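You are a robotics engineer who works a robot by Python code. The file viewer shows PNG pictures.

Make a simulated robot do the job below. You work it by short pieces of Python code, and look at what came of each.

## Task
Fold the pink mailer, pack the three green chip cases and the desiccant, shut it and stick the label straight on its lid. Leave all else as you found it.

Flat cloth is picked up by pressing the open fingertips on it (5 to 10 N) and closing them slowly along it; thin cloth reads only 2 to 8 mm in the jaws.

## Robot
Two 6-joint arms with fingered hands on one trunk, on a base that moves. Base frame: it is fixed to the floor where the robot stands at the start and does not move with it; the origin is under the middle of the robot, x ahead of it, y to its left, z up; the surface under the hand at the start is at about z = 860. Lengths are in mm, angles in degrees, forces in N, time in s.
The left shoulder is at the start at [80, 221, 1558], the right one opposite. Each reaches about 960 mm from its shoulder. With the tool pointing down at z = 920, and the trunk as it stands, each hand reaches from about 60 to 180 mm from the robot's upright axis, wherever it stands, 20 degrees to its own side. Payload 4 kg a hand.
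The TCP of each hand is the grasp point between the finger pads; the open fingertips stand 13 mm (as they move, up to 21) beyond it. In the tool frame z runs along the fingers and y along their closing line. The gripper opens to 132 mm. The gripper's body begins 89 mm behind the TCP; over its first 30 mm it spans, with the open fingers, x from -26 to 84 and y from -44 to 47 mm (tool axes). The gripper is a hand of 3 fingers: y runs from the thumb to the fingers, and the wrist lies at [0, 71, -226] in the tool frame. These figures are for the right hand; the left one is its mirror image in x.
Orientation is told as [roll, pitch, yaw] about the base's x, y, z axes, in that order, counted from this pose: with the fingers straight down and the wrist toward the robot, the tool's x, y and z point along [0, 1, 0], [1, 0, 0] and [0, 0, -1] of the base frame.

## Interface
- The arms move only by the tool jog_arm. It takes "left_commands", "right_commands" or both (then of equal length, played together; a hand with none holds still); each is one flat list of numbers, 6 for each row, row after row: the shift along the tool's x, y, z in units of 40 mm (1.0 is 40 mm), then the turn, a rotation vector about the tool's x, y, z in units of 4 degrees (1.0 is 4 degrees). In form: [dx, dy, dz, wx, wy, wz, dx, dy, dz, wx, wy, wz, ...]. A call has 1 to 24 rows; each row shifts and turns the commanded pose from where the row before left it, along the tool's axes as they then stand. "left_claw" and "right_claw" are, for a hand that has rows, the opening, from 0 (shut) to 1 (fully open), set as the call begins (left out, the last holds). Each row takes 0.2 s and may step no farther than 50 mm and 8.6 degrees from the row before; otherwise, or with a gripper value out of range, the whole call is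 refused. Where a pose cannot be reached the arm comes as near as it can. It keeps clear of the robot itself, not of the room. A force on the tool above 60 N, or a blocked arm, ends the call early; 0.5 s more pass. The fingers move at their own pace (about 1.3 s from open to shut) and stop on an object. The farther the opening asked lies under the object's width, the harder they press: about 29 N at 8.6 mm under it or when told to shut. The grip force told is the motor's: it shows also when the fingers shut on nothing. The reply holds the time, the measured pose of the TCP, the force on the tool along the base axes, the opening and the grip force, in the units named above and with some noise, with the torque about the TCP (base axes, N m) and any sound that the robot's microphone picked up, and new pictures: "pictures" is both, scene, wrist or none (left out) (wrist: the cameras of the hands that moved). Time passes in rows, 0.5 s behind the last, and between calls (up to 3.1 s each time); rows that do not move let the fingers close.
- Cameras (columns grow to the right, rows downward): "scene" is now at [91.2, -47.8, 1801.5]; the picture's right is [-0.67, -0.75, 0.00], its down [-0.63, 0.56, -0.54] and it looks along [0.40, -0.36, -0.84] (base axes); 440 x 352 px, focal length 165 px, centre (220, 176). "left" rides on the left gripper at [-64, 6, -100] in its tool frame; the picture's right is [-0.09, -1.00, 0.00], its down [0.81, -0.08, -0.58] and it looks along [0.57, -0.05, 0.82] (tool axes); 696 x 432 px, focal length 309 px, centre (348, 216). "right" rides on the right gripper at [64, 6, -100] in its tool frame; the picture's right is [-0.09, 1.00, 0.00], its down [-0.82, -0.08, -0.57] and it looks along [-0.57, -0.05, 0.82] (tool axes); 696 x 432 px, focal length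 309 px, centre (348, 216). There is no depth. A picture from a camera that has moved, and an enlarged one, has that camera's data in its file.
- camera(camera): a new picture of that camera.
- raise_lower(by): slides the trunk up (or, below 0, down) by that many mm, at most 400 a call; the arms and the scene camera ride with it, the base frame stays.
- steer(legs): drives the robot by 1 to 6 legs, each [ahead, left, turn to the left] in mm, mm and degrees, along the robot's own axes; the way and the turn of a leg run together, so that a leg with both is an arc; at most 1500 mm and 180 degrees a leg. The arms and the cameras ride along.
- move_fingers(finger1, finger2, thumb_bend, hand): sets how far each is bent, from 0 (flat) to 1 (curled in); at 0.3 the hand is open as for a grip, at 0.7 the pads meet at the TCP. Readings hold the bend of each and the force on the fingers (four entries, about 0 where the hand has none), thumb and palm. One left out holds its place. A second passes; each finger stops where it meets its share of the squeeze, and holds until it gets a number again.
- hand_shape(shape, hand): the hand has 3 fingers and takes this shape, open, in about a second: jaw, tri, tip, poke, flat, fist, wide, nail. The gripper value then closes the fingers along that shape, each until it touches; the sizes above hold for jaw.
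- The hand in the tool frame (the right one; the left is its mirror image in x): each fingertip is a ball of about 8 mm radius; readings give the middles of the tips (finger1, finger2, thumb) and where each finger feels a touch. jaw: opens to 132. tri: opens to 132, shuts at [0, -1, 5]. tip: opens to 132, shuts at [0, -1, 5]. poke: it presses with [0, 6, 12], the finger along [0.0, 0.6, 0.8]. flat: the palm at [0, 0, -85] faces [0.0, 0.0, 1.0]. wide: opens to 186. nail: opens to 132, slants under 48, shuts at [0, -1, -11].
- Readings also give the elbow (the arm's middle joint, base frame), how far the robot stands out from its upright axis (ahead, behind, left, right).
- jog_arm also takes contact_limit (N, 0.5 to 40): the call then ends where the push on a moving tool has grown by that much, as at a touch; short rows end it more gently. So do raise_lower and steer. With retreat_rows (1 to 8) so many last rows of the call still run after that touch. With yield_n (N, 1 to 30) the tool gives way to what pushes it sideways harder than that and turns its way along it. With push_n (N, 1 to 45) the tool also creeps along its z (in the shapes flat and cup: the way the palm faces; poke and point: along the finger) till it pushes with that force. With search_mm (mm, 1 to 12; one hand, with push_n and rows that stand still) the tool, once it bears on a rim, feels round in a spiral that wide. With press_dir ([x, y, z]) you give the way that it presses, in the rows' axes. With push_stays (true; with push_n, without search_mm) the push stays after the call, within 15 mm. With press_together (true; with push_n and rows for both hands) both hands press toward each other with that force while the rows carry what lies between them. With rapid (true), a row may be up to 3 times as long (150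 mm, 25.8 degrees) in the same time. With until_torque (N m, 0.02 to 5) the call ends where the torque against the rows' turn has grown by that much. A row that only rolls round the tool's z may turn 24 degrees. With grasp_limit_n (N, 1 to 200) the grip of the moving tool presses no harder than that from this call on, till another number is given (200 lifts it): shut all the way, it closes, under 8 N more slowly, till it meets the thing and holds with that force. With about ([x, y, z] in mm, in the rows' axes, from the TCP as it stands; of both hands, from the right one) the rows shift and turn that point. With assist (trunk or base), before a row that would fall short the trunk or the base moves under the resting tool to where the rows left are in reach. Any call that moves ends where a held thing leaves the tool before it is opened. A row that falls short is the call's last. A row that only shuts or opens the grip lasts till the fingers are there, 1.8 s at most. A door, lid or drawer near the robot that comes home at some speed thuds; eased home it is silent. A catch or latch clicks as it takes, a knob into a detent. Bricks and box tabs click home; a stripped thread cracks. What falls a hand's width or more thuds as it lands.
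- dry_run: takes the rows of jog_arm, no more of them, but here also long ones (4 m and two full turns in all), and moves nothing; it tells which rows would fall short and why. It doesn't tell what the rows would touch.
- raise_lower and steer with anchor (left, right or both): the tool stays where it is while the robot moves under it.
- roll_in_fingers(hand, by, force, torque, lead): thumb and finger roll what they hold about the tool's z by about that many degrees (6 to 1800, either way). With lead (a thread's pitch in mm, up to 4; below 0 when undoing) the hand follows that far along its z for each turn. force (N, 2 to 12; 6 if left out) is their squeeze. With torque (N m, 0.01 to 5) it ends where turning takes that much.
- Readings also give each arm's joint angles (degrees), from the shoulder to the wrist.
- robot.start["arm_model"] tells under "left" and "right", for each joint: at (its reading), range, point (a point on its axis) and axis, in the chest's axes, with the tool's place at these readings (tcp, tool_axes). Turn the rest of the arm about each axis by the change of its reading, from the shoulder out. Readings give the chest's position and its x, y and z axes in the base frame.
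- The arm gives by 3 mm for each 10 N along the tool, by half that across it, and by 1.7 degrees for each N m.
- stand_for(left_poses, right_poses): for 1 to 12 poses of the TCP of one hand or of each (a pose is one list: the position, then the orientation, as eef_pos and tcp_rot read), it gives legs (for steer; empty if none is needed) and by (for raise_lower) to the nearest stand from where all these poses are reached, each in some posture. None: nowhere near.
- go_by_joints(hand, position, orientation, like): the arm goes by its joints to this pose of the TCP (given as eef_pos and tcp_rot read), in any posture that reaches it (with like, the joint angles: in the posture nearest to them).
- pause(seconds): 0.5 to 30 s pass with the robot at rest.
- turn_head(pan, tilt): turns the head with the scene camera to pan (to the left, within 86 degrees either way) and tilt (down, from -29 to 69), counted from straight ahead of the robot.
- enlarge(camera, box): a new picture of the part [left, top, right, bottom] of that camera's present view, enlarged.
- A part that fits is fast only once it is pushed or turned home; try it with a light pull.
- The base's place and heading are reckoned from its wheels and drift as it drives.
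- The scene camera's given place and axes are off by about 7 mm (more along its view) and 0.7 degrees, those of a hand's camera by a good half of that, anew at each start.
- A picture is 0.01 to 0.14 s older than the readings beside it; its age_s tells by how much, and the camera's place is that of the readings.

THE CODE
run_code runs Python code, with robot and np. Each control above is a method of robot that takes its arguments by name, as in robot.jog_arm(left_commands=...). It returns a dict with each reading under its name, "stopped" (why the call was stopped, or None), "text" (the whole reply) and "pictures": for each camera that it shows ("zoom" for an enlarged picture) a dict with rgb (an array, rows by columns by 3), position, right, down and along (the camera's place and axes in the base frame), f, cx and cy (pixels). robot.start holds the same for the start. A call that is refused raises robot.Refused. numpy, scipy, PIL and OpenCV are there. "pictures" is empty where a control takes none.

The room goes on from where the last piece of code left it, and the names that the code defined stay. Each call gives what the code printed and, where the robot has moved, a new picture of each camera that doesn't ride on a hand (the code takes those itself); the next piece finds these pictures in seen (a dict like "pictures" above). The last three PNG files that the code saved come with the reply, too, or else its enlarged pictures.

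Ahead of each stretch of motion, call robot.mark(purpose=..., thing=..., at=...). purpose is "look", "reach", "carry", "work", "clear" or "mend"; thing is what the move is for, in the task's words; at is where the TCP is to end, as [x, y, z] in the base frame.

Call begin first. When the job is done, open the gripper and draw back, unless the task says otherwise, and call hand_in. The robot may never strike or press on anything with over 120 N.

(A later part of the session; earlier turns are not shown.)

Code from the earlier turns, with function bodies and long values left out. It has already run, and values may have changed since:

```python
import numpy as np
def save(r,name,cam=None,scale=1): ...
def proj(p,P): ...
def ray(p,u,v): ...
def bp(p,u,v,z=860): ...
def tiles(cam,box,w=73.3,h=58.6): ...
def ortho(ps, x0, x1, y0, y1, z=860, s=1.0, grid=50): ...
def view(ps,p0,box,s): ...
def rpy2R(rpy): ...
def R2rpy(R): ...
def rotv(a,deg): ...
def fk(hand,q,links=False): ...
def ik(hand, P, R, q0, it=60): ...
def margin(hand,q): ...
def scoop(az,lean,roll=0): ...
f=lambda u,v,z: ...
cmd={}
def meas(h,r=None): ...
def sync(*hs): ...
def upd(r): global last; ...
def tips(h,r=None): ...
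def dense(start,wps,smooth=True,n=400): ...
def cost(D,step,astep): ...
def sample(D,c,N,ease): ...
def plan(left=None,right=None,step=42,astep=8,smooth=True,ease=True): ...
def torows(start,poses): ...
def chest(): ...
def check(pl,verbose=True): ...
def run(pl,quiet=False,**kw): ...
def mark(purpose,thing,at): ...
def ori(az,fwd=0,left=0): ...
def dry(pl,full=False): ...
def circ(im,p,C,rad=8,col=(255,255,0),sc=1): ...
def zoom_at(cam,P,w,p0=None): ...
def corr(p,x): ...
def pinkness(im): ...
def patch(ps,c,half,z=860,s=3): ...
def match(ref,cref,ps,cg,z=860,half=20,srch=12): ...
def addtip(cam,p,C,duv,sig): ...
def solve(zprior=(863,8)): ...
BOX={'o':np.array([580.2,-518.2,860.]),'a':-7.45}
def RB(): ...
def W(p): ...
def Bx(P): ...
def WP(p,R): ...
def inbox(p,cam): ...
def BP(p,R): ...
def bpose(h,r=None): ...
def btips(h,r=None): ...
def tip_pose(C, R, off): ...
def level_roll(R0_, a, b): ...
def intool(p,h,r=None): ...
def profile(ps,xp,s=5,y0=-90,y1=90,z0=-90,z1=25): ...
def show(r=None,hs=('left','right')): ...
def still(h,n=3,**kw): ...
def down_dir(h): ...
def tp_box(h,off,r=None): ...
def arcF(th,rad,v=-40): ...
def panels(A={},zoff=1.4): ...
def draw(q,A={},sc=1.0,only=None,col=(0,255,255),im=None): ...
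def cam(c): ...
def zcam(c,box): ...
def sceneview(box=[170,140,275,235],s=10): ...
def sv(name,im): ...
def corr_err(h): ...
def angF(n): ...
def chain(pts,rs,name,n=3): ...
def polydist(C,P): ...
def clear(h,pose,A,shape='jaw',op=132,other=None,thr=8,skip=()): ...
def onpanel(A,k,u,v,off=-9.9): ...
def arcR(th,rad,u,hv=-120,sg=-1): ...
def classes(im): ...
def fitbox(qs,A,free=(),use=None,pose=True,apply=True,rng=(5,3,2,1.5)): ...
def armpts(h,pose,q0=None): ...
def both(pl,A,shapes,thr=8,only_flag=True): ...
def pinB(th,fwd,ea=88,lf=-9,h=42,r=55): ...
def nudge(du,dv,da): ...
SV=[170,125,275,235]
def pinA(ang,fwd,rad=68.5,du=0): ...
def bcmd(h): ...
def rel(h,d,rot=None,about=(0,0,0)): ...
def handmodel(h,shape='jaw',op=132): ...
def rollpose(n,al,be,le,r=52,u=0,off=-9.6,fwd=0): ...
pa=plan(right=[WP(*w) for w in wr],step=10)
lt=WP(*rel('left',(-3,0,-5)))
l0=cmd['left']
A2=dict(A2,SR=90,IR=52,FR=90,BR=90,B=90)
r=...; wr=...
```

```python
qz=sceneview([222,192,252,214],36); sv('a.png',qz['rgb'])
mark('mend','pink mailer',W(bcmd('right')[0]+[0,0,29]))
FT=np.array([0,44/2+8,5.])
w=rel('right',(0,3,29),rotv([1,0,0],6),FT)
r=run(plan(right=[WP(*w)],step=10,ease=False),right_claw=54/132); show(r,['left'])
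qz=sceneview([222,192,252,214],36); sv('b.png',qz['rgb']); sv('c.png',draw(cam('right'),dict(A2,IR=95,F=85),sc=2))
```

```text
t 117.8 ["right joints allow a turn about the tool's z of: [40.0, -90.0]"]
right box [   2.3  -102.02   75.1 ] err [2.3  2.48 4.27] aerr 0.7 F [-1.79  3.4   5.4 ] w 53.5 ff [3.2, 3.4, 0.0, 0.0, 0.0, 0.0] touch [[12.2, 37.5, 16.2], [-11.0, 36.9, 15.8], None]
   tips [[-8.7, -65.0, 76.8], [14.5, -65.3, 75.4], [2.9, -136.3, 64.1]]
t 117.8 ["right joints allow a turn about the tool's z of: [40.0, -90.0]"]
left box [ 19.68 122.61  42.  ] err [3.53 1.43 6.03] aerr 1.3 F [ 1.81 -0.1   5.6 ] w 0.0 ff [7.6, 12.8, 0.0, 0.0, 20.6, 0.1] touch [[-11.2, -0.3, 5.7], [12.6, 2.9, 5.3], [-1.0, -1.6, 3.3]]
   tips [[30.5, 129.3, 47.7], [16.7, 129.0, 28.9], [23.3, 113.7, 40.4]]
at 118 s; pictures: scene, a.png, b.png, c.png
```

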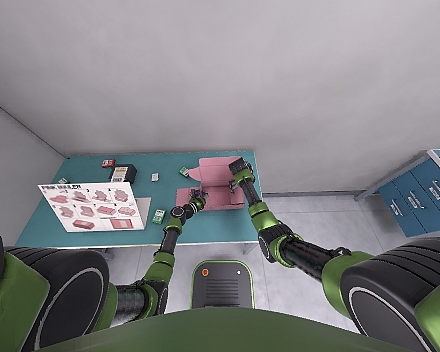

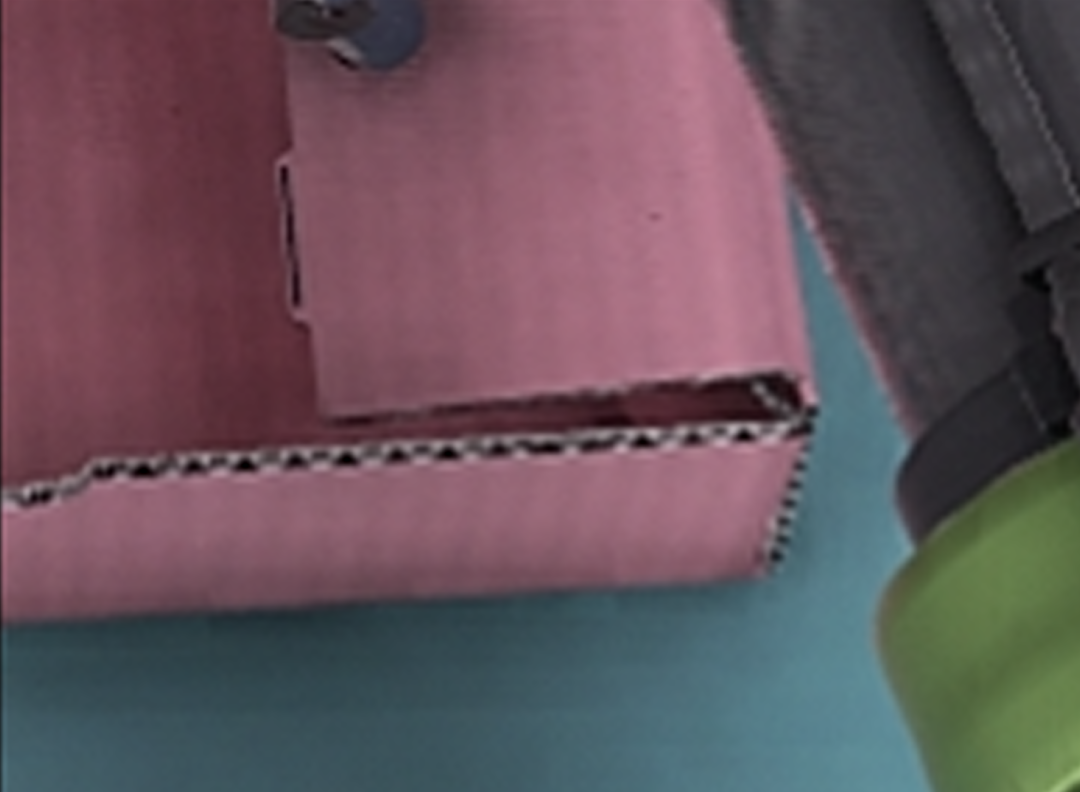

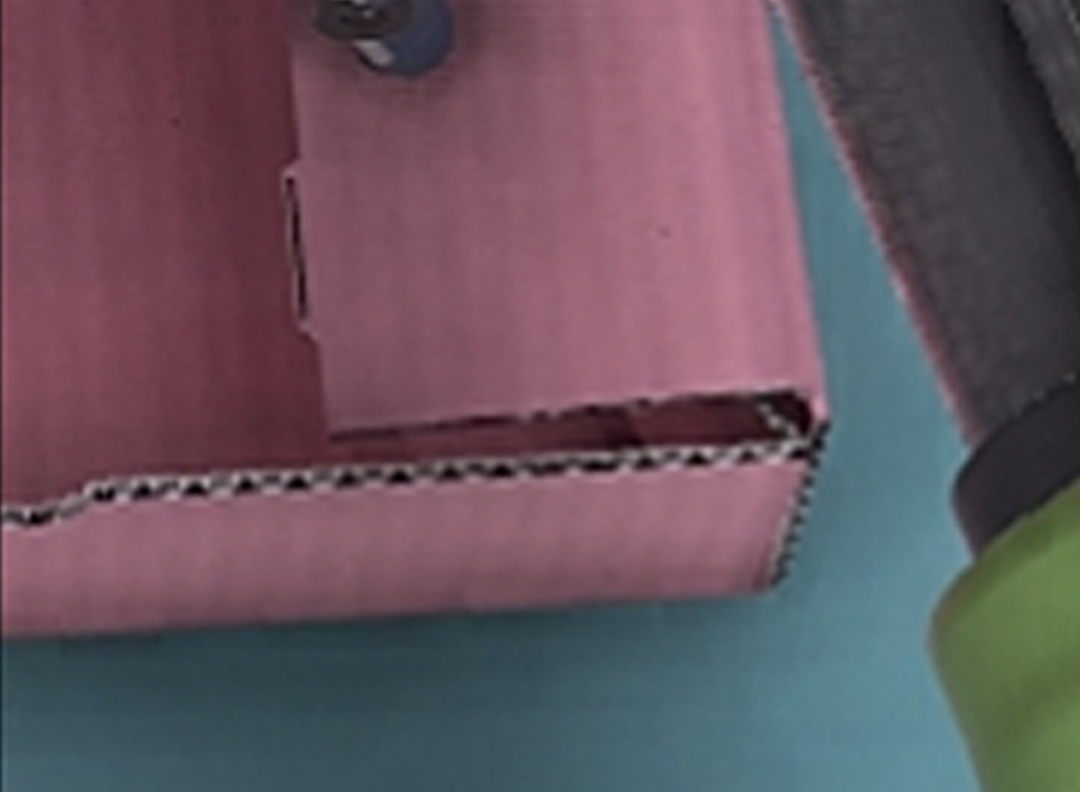

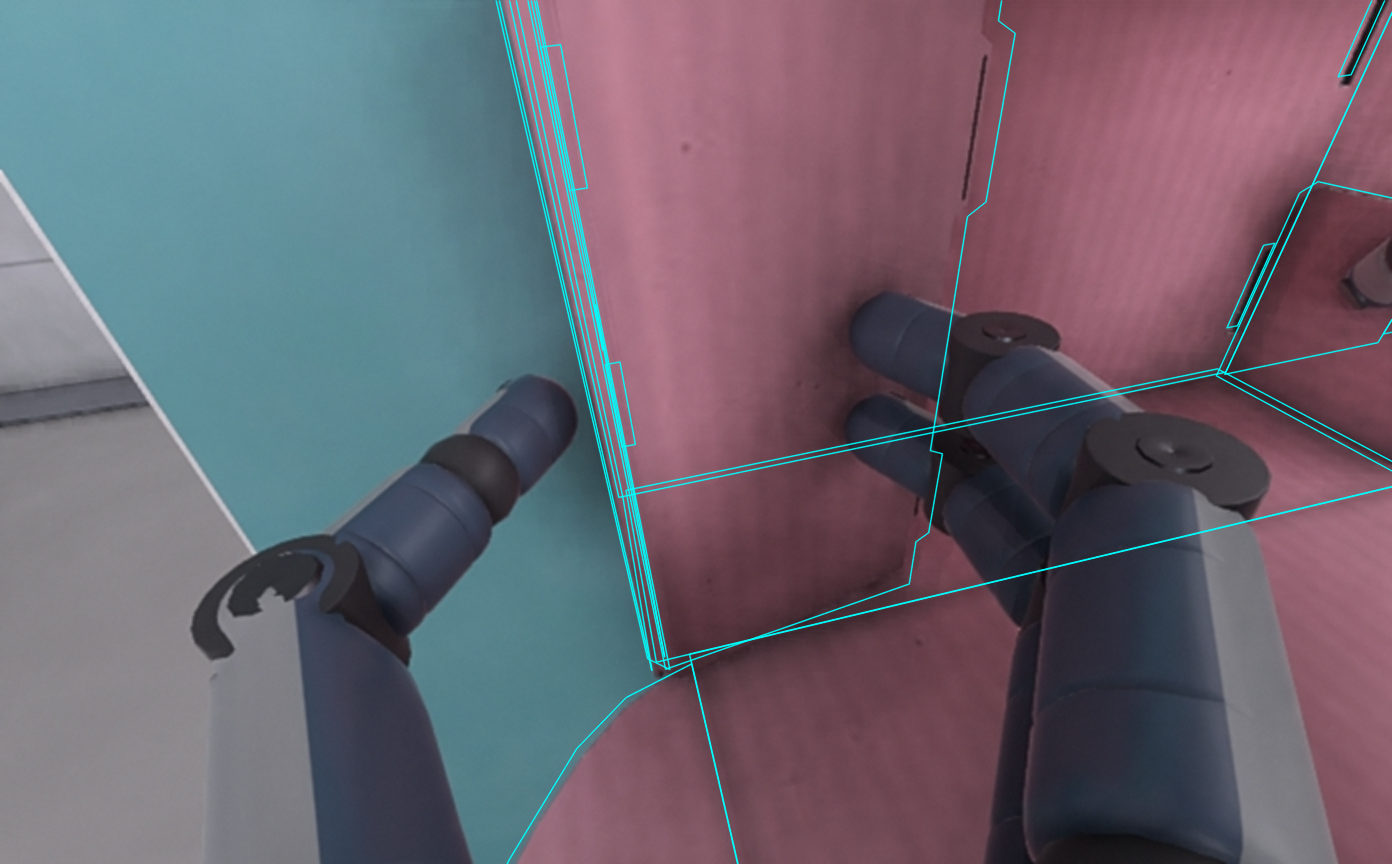

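```python
FT=np.array([0,54/2+8,5.])
wr=[rollpose('R',90,be,le,r=54,fwd=fw,off=-9.6) for be,le,fw in ((85,20,2),(65,30,3),(48,38,4))]
mark('mend','pink mailer',W(wr[-1][0]))
r=run(plan(right=[WP(*w) for w in wr],step=12)); show(r,['left'])
qz=sceneview([222,186,252,212],36); sv('b.png',qz['rgb'])
im=qz['rgb'].copy()
for Fa,c in ((76,(0,255,0)),(82,(255,255,0))): im=draw(qz,dict(A2,F=Fa,FR=90),only=['F','FR'],col=c,im=im)
sv('a.png',im); sv('c.png',draw(sceneview(SV),dict(A2,IR=48,F=78)))
```

```text
t 120.1 ["right joints allow a turn about the tool's z of: [50.0, -70.0]"]
right box [   2.75 -118.83  107.  ] err [ 1.52 -0.72  0.6 ] aerr 0.3 F [-0.2  -0.01  0.2 ] w 53.6 ff [0.0, 0.0, 0.1, 0.0, 0.5, 0.0] touch [None, None, [0.5, -33.3, 12.0]]
   tips [[-10.6, -88.4, 123.3], [13.6, -88.6, 125.3], [4.9, -144.7, 82.1]]
t 120.1 ["right joints allow a turn about the tool's z of: [50.0, -70.0]"]
left box [ 19.25 121.38  42.9 ] err [3.1  0.21 6.93] aerr 1.3 F [1.28 0.37 6.2 ] w 0.0 ff [8.3, 12.7, 0.0, 0.0, 20.8, 0.0] touch [[-11.1, -0.4, 6.0], [11.6, 2.3, 6.4], [-0.7, -2.5, 2.7]]
   tips [[30.1, 128.1, 48.6], [16.3, 127.7, 29.8], [22.9, 112.5, 41.3]]
at 120 s; pictures: scene, b.png, a.png, c.png
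```

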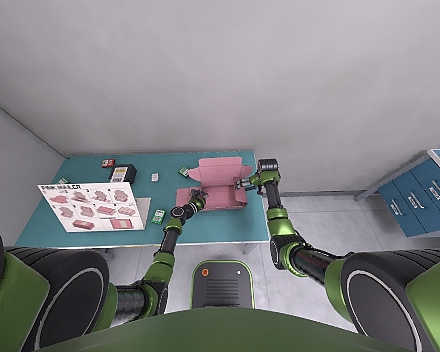

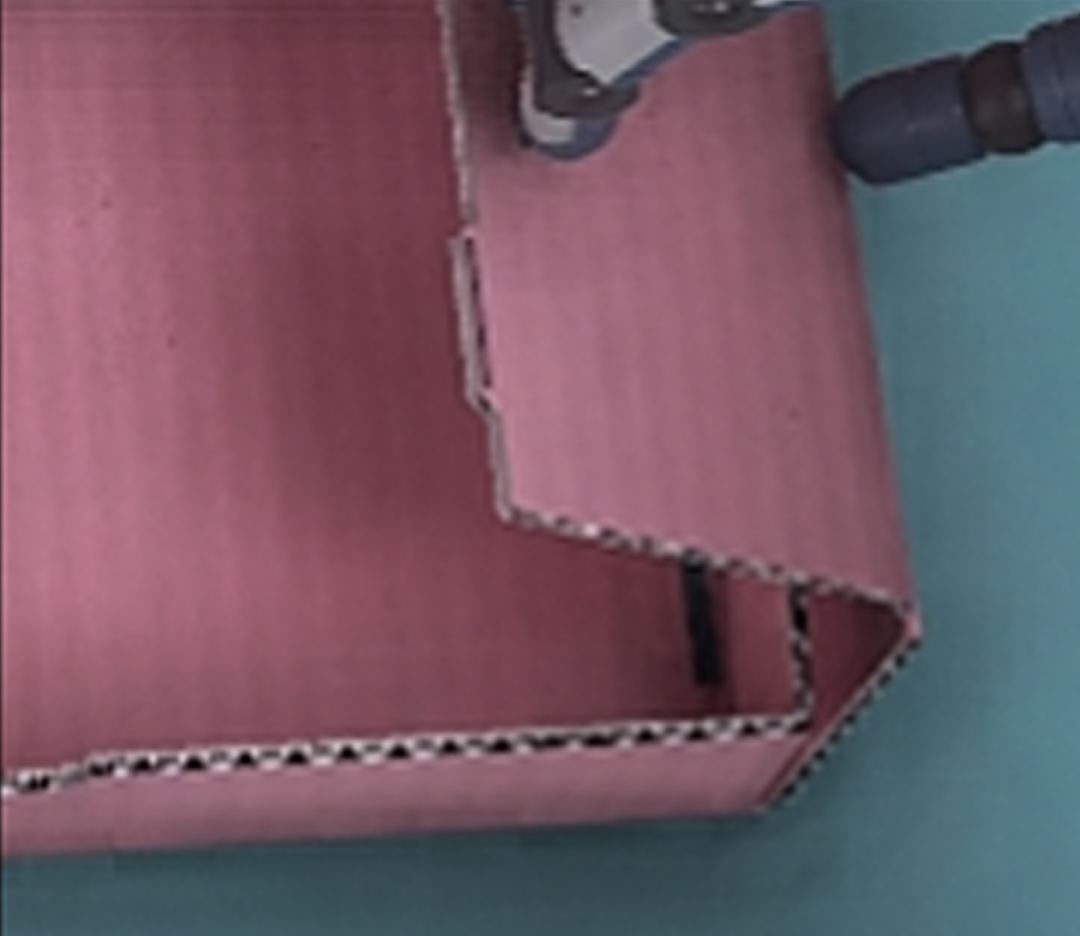

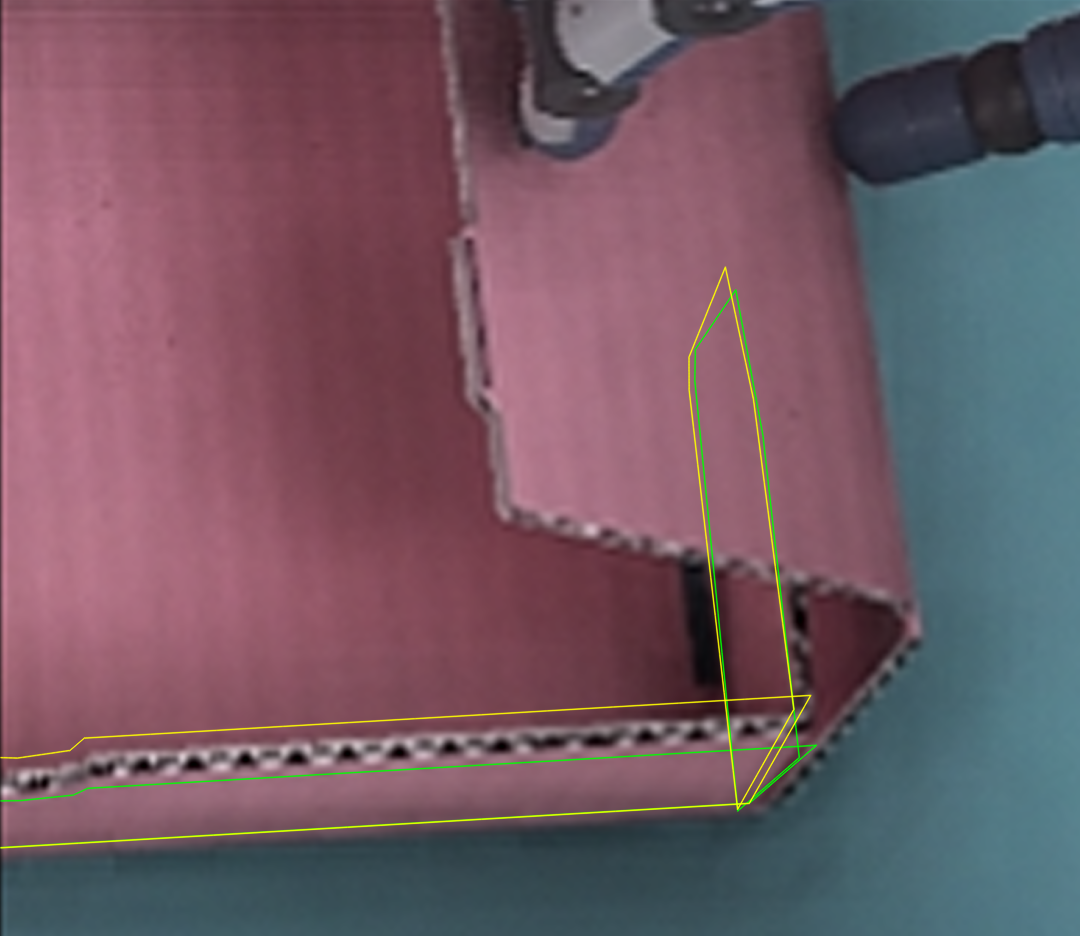

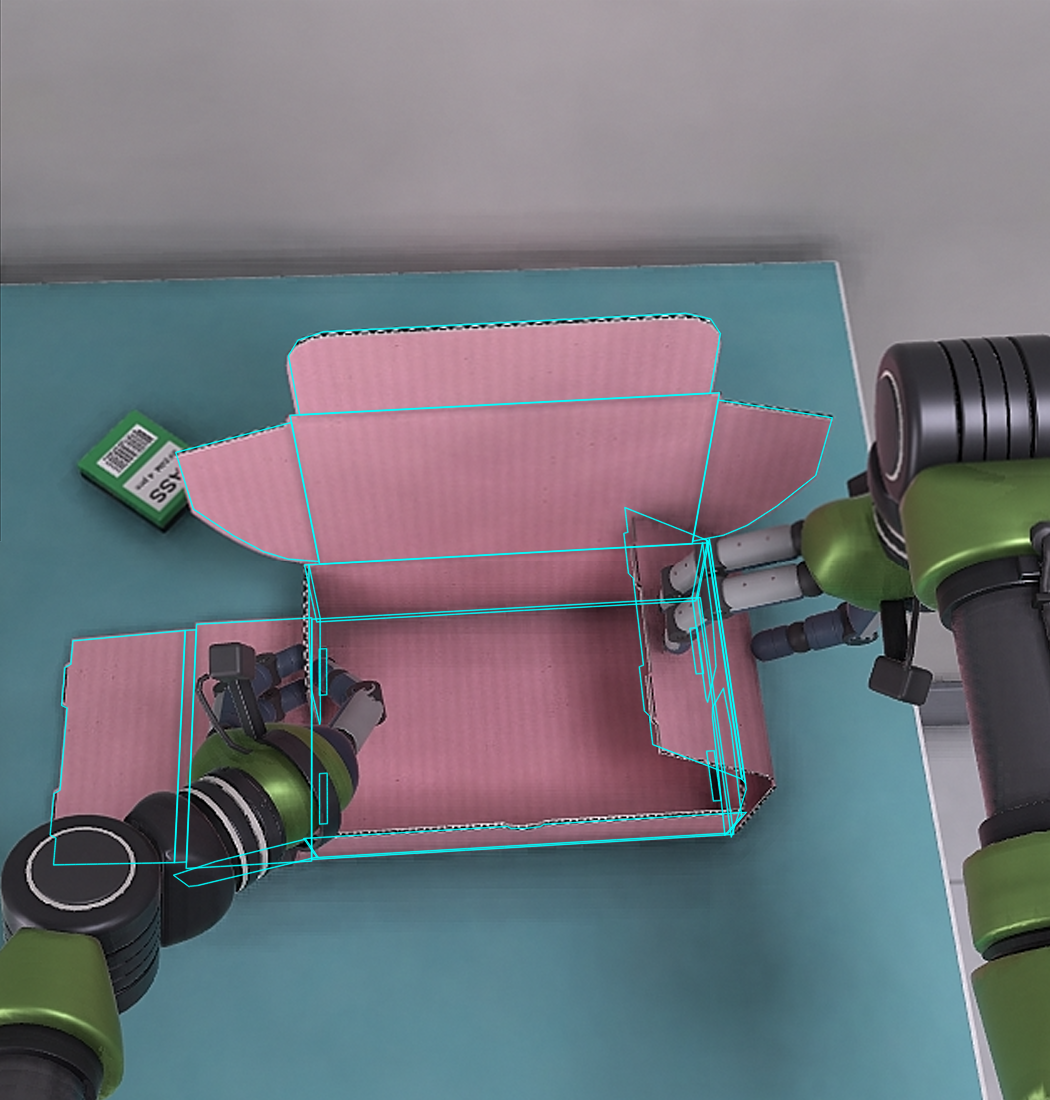

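```python
sync('right')
FT=np.array([0,62/2+8,5.])
wr=[rollpose('R',al,be,le,r=54,fwd=fw,off=-9.4) for al,be,le,fw in ((83,70,42,3),(90,73,36,2),(90,90,27,1),(90,108,25,0))]
for w in wr: print(w[0]+w[1]@FT,w[0]+w[1]@(FT*[1,-1,1]))
mark('work','pink mailer',W(wr[-1][0]))
r=run(plan(right=[WP(*w) for w in wr],step=5,astep=4,ease=False),right_claw=62/132,contact_limit=9); show(r,['left'])
qz=sceneview([222,186,252,212],36); sv('b.png',qz['rgb'])
sv('c.png',draw(sceneview(SV),dict(A2,IR=108,F=82)))
```

```text
[  0.   -85.76 112.83] [   2.73 -143.73   60.71]
[  0.   -70.94 104.7 ] [   1.6  -134.05   58.89]
[  0.   -65.05  88.65] [   0.62 -134.55   53.24]
[  0.   -64.08  70.67] [  -0.   -134.77   37.7 ]
t 123.1 ["right joints allow a turn about the tool's z of: [70.0, -80.0]"]
right box [   0.55 -101.12   58.9 ] err [0.55 0.41 0.18] aerr 0.7 F [ 0.05 -0.9   4.4 ] w 62.0 ff [2.9, 1.4, 0.0, 0.1, 0.1, 0.0] touch [[12.3, 36.1, 10.9], [-10.5, 34.8, 9.4], None]
   tips [[-11.6, -64.0, 71.2], [11.8, -63.5, 71.4], [0.1, -136.3, 37.8]]
t 123.1 ["right joints allow a turn about the tool's z of: [70.0, -80.0]"]
left box [ 19.34 121.49  43.  ] err [3.2  0.31 7.03] aerr 1.3 F [ 2.13 -0.48  8.  ] w 0.0 ff [8.1, 12.9, 0.0, 0.1, 20.9, 0.0] touch [[-11.4, -0.7, 6.6], [12.5, 3.3, 4.9], [-1.7, -1.6, 2.7]]
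   tips [[30.2, 128.2, 48.7], [16.4, 127.8, 29.9], [23.0, 112.6, 41.4]]
at 123 s; pictures: scene, b.png, c.png
```

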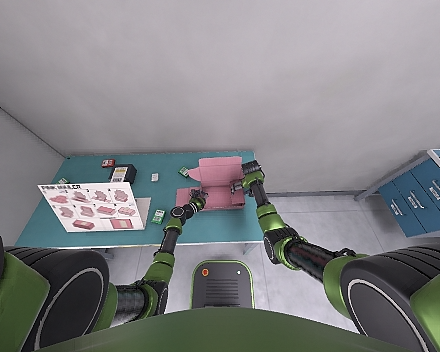

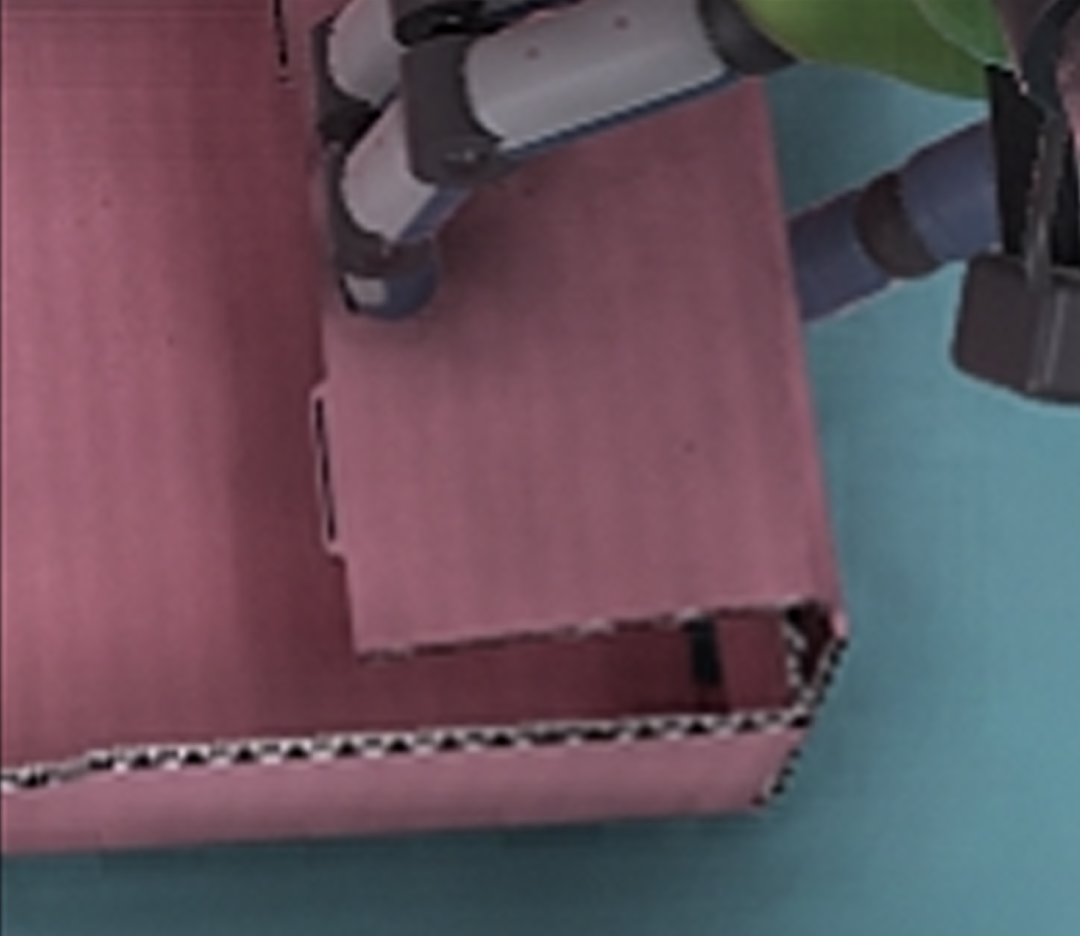

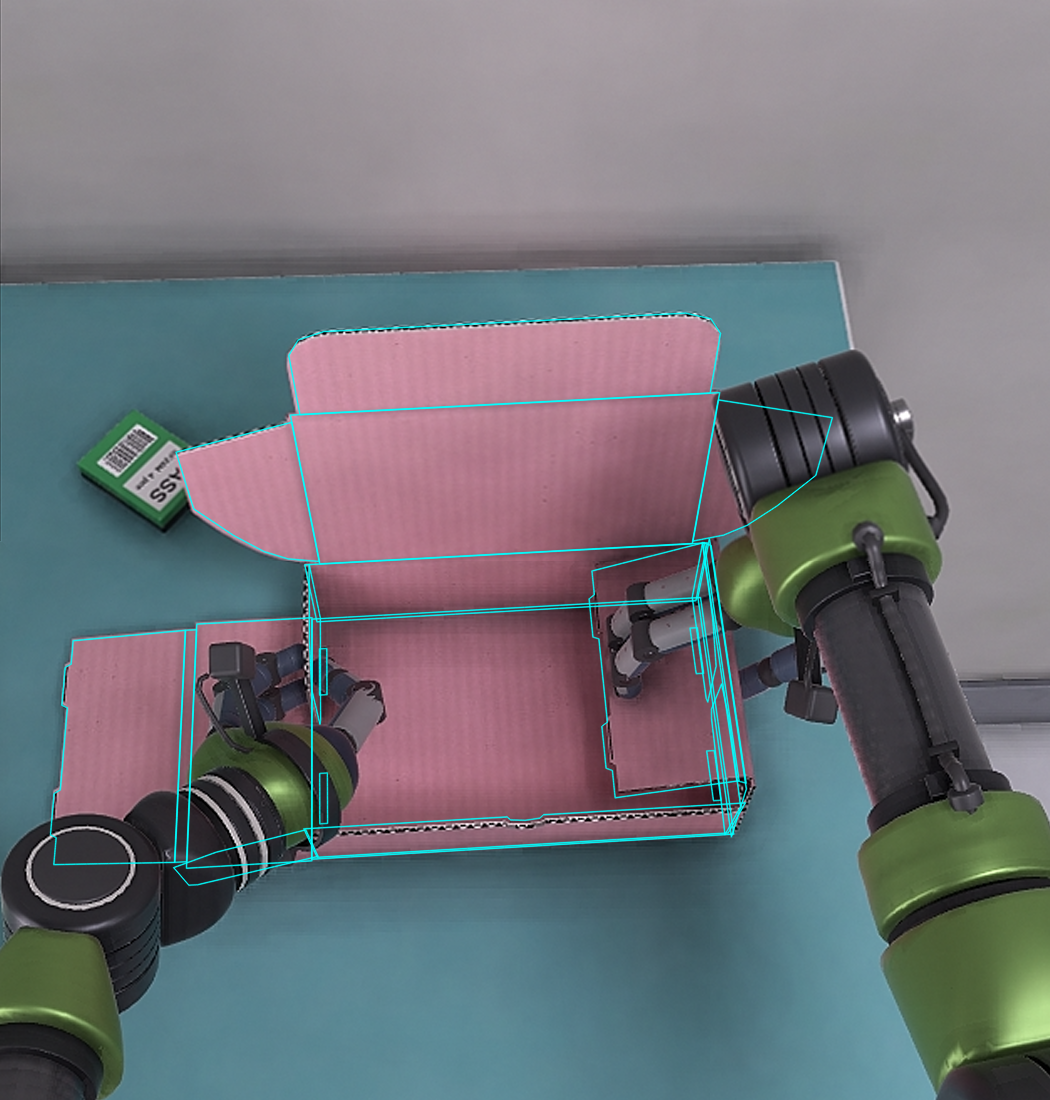

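```python
def rollstep(h,n,op,seq,r_=53,lim=10,**kw):
    global FT
    FT=np.array([0,op/2+8,5.])
    wr=[rollpose(n,90,be,le,r=r_,off=-8.8) for be,le in seq]
    print('finger',wr[-1][0]+wr[-1][1]@FT,'thumb',wr[-1][0]+wr[-1][1]@(FT*[1,-1,1]))
    mark('work','pink mailer',W(wr[-1][0]))
    return run(plan(**{h:[WP(*w) for w in wr]},step=5,astep=4,ease=False),**{h+'_claw':op/132},contact_limit=lim,**kw)
r=rollstep('right','R',52,((118,21),(129,16)))
qz=sceneview([222,186,252,212],36); sv('a.png',qz['rgb'])
if not r['stopped']:
    r=rollstep('right','R',36,((140,11),(151,6))); show(r,['left'])
    qz=sceneview([222,186,252,212],36); sv('b.png',qz['rgb'])
sv('c.png',draw(cam('right'),dict(A2,IR=151,F=85),sc=2))
```

```text
finger [  0.   -70.96  50.8 ] thumb [  -0.   -136.32   32.06]
t 124.3 ["right joints allow a turn about the tool's z of: [260.0, -80.0]"]
right box [  -0.42 -103.58   47.7 ] err [-0.42  1.44  1.47] aerr 0.5 F [0.08 0.31 4.6 ] w 50.5 ff [2.9, 2.2, 0.0, 0.0, 1.3, 0.0] touch [[12.0, 29.0, 7.7], [-12.3, 28.6, 9.1], [0.0, -22.9, 4.9]]
   tips [[-12.6, -69.8, 52.5], [10.8, -70.1, 52.5], [-1.0, -133.1, 35.8]]
finger [  0.   -83.83  33.96] thumb [  -0.   -135.55   28.53]
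STOP stopped in row 4 (right hand): the force on the tool changed by as much as was asked; the commanded pose now lies on the row's line, as far along as the tool got
t 125.9 ["right joints allow a turn about the tool's z of: [260.0, -90.0]", "stopped in row 4 (right hand): the force on the tool changed by as much as was asked; the commanded pose now lies on the row's line, as far along as the tool got"]
right box [  -0.44 -104.98   44.3 ] err [0. 0. 0.] aerr 0.0 F [-1.73  2.31  3.1 ] w 49.0 ff [2.3, 2.2, 0.1, 0.0, 0.4, 0.0] touch [[12.1, 28.2, 8.0], [-10.9, 27.7, 9.3], [0.2, -22.2, 4.5]]
   tips [[-12.3, -72.4, 45.4], [10.9, -71.6, 45.0], [0.1, -135.4, 35.8]]
t 125.9 ["right joints allow a turn about the tool's z of: [260.0, -90.0]", "stopped in row 4 (right hand): the force on the tool changed by as much as was asked; the commanded pose now lies on the row's line, as far along as the tool got"]
left box [ 20.98 120.88  44.8 ] err [ 4.83 -0.3   8.83] aerr 1.7 F [ 0.94 -0.65  3.1 ] w 0.0 ff [6.9, 13.7, 0.0, 0.0, 20.6, 0.1] touch [[-11.2, -0.3, 6.2], [11.5, 2.5, 5.3], [-0.7, -1.7, 2.7]]
   tips [[31.8, 127.6, 50.5], [18.1, 127.2, 31.7], [24.7, 112.0, 43.3]]
at 126 s; pictures: scene, a.png, b.png, c.png
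```

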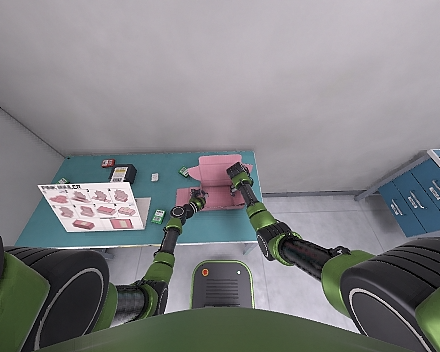

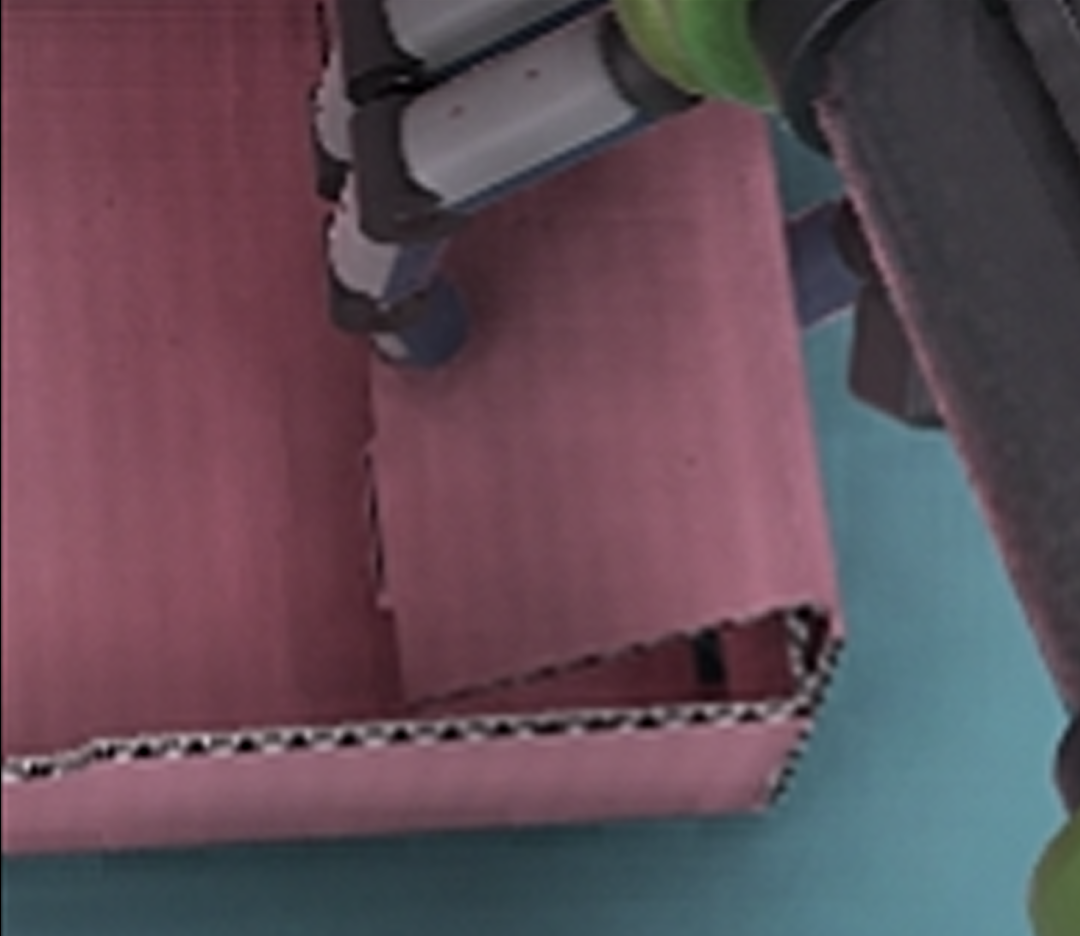

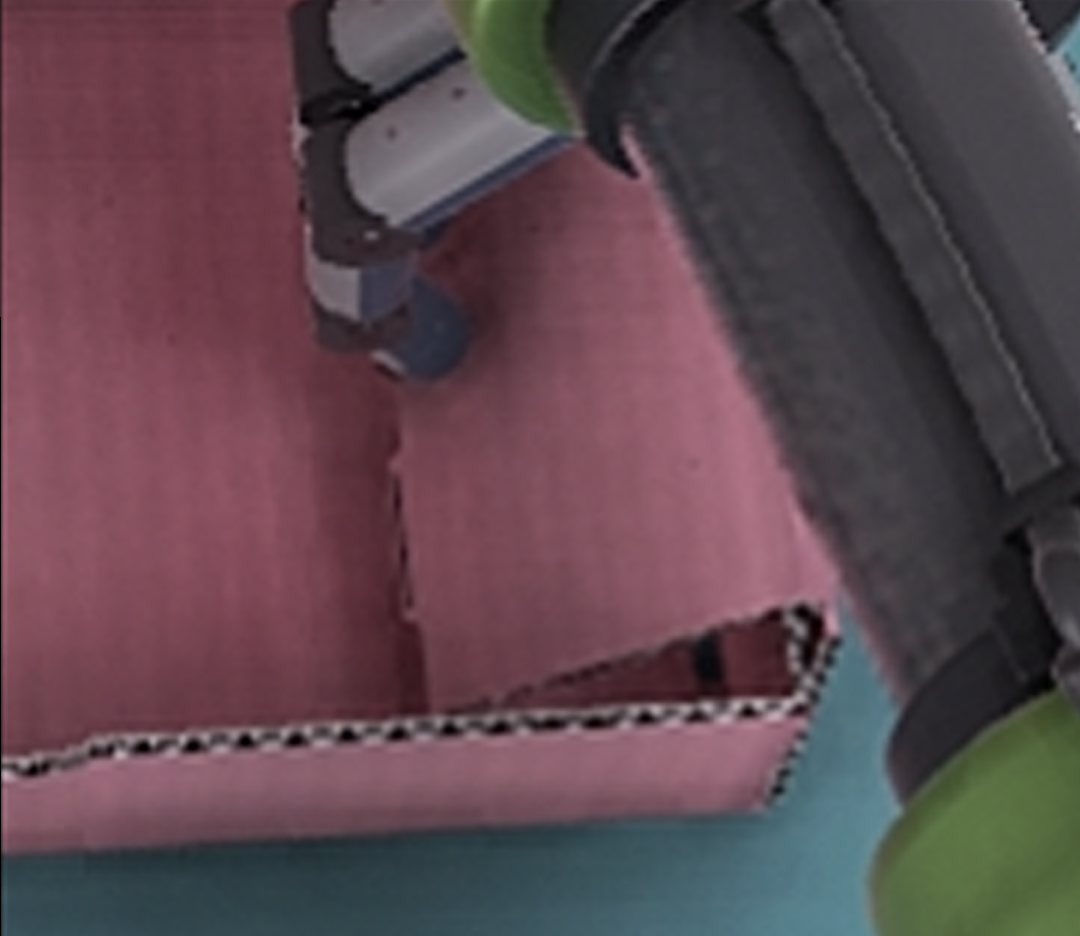

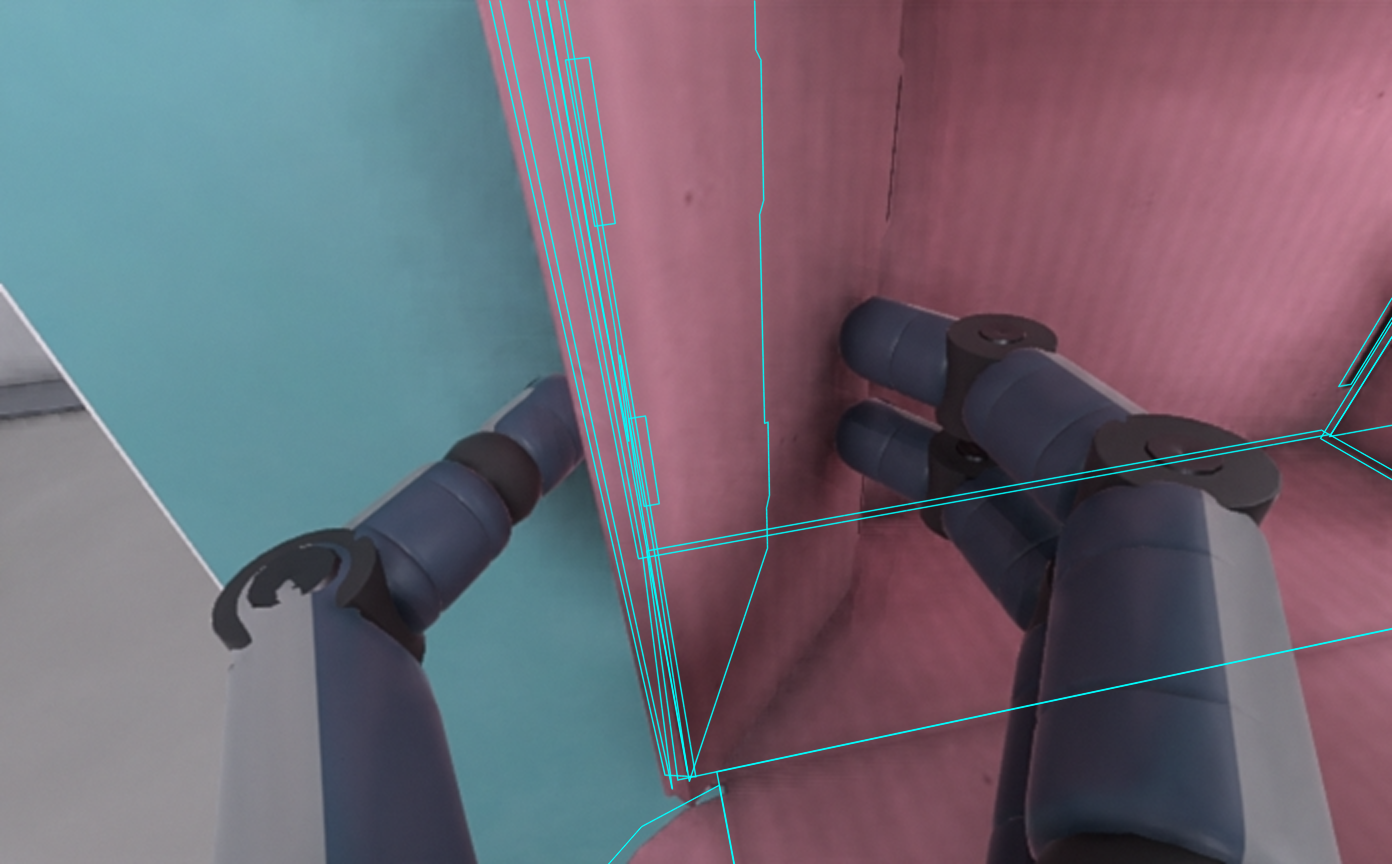

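```python
sync('right')
w=[((0,-113,35),scoop(90,4)),((0,-119.5,28),scoop(90,0))]
mark('work','pink mailer',W(w[-1][0]))
pl=plan(right=[WP(*x) for x in w],step=6,ease=False); pl['right']+=[pl['right'][-1]]*2
r=run(pl,right_claw=0.0,grasp_limit_n=12); show(r,['left']); print(r['right_fingertips'],r['right_finger_force'])
qz=sceneview([222,186,252,212],36); sv('b.png',qz['rgb'])
sv('c.png',draw(cam('right'),dict(A2,IR=180,F=87),sc=2)); sv('a.png',draw(cam('left'),dict(A2,IR=180,F=87),sc=2))
```

```text
STOP stopped in row 3 (right hand): the held thing left the tool; the commanded pose is now the measured one
t 126.9 ["right joints allow a turn about the tool's z of: [250.0, -90.0]", 'stopped in row 3 (right hand): the held thing left the tool; the commanded pose is now the measured one']
right box [   0.99 -105.4    42.3 ] err [0. 0. 0.] aerr 0.0 F [-2.96  2.84  4.  ] w 49.0 ff [2.6, 2.6, 0.0, 0.1, 0.0, 0.0] touch [[12.0, 27.6, 7.5], [-11.1, 28.3, 8.1], None]
   tips [[-10.7, -72.7, 42.2], [12.5, -72.1, 41.8], [1.4, -136.1, 34.9]]
t 126.9 ["right joints allow a turn about the tool's z of: [250.0, -90.0]", 'stopped in row 3 (right hand): the held thing left the tool; the commanded pose is now the measured one']
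left box [ 22.39 122.56  46.1 ] err [ 6.24  1.39 10.13] aerr 1.7 F [-0.73  0.46  2.  ] w 0.0 ff [6.5, 13.9, 0.0, 0.1, 20.4, 0.0] touch [[-11.0, 0.2, 5.6], [12.5, 3.0, 4.3], [-1.2, -1.5, 2.8]]
   tips [[33.2, 129.3, 51.8], [19.5, 128.9, 33.0], [26.1, 113.6, 44.6]]
[[11.5, 32.5, 4.1], [-11.7, 32.9, 4.6], [-0.2, -31.4, 3.5]] 4.9
at 129 s; pictures: scene, b.png, c.png, a.png
```

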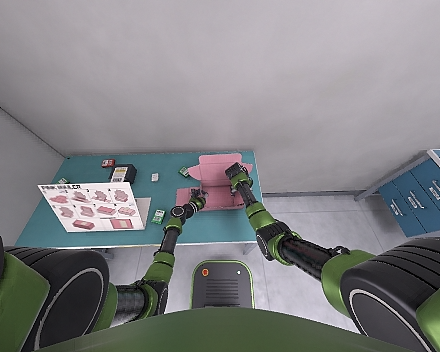

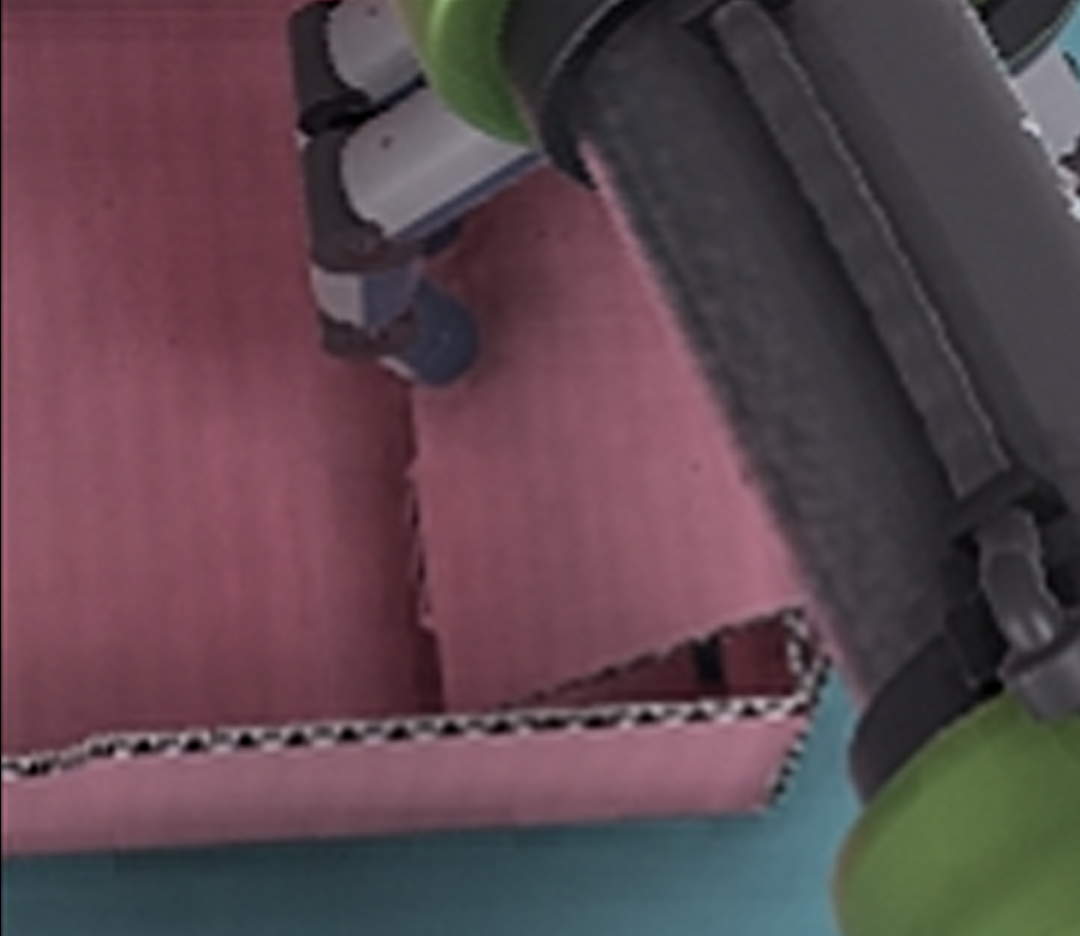

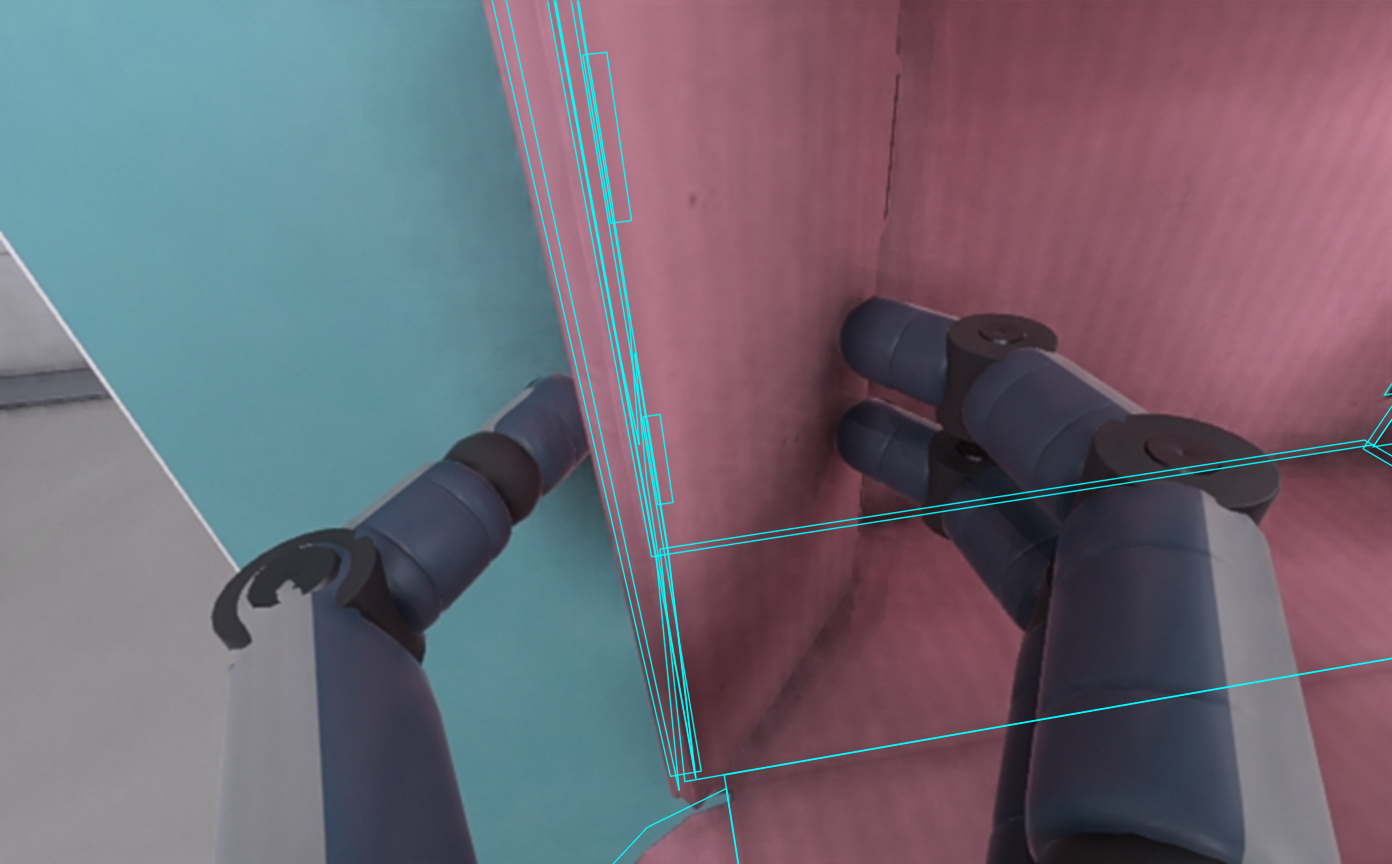

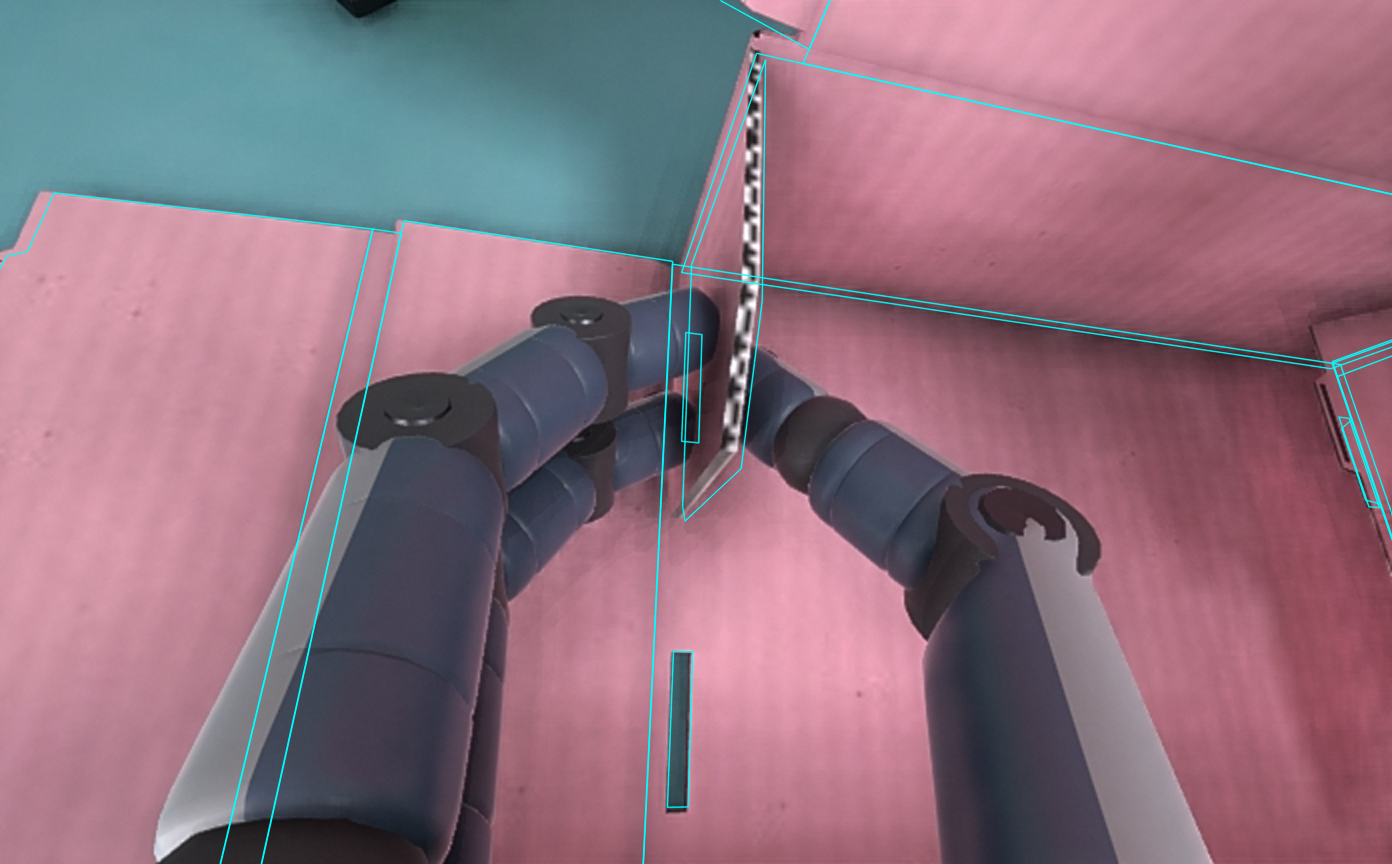

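```python
print(A2)
print(BOX)
q=sceneview()
```

```text
{'F': 68, 'FR': 90, 'FL': -10, 'BR': 90, 'SR': 90, 'IR': 52, 'B': 90, 'BL': 90}
{'o': array([ 573.85, -515.01,  860.  ]), 'a': np.float64(-3.228120549850024)}
at 131 s; pictures: 459_zoom.png, 460_zoom.png, 461_zoom.png
```

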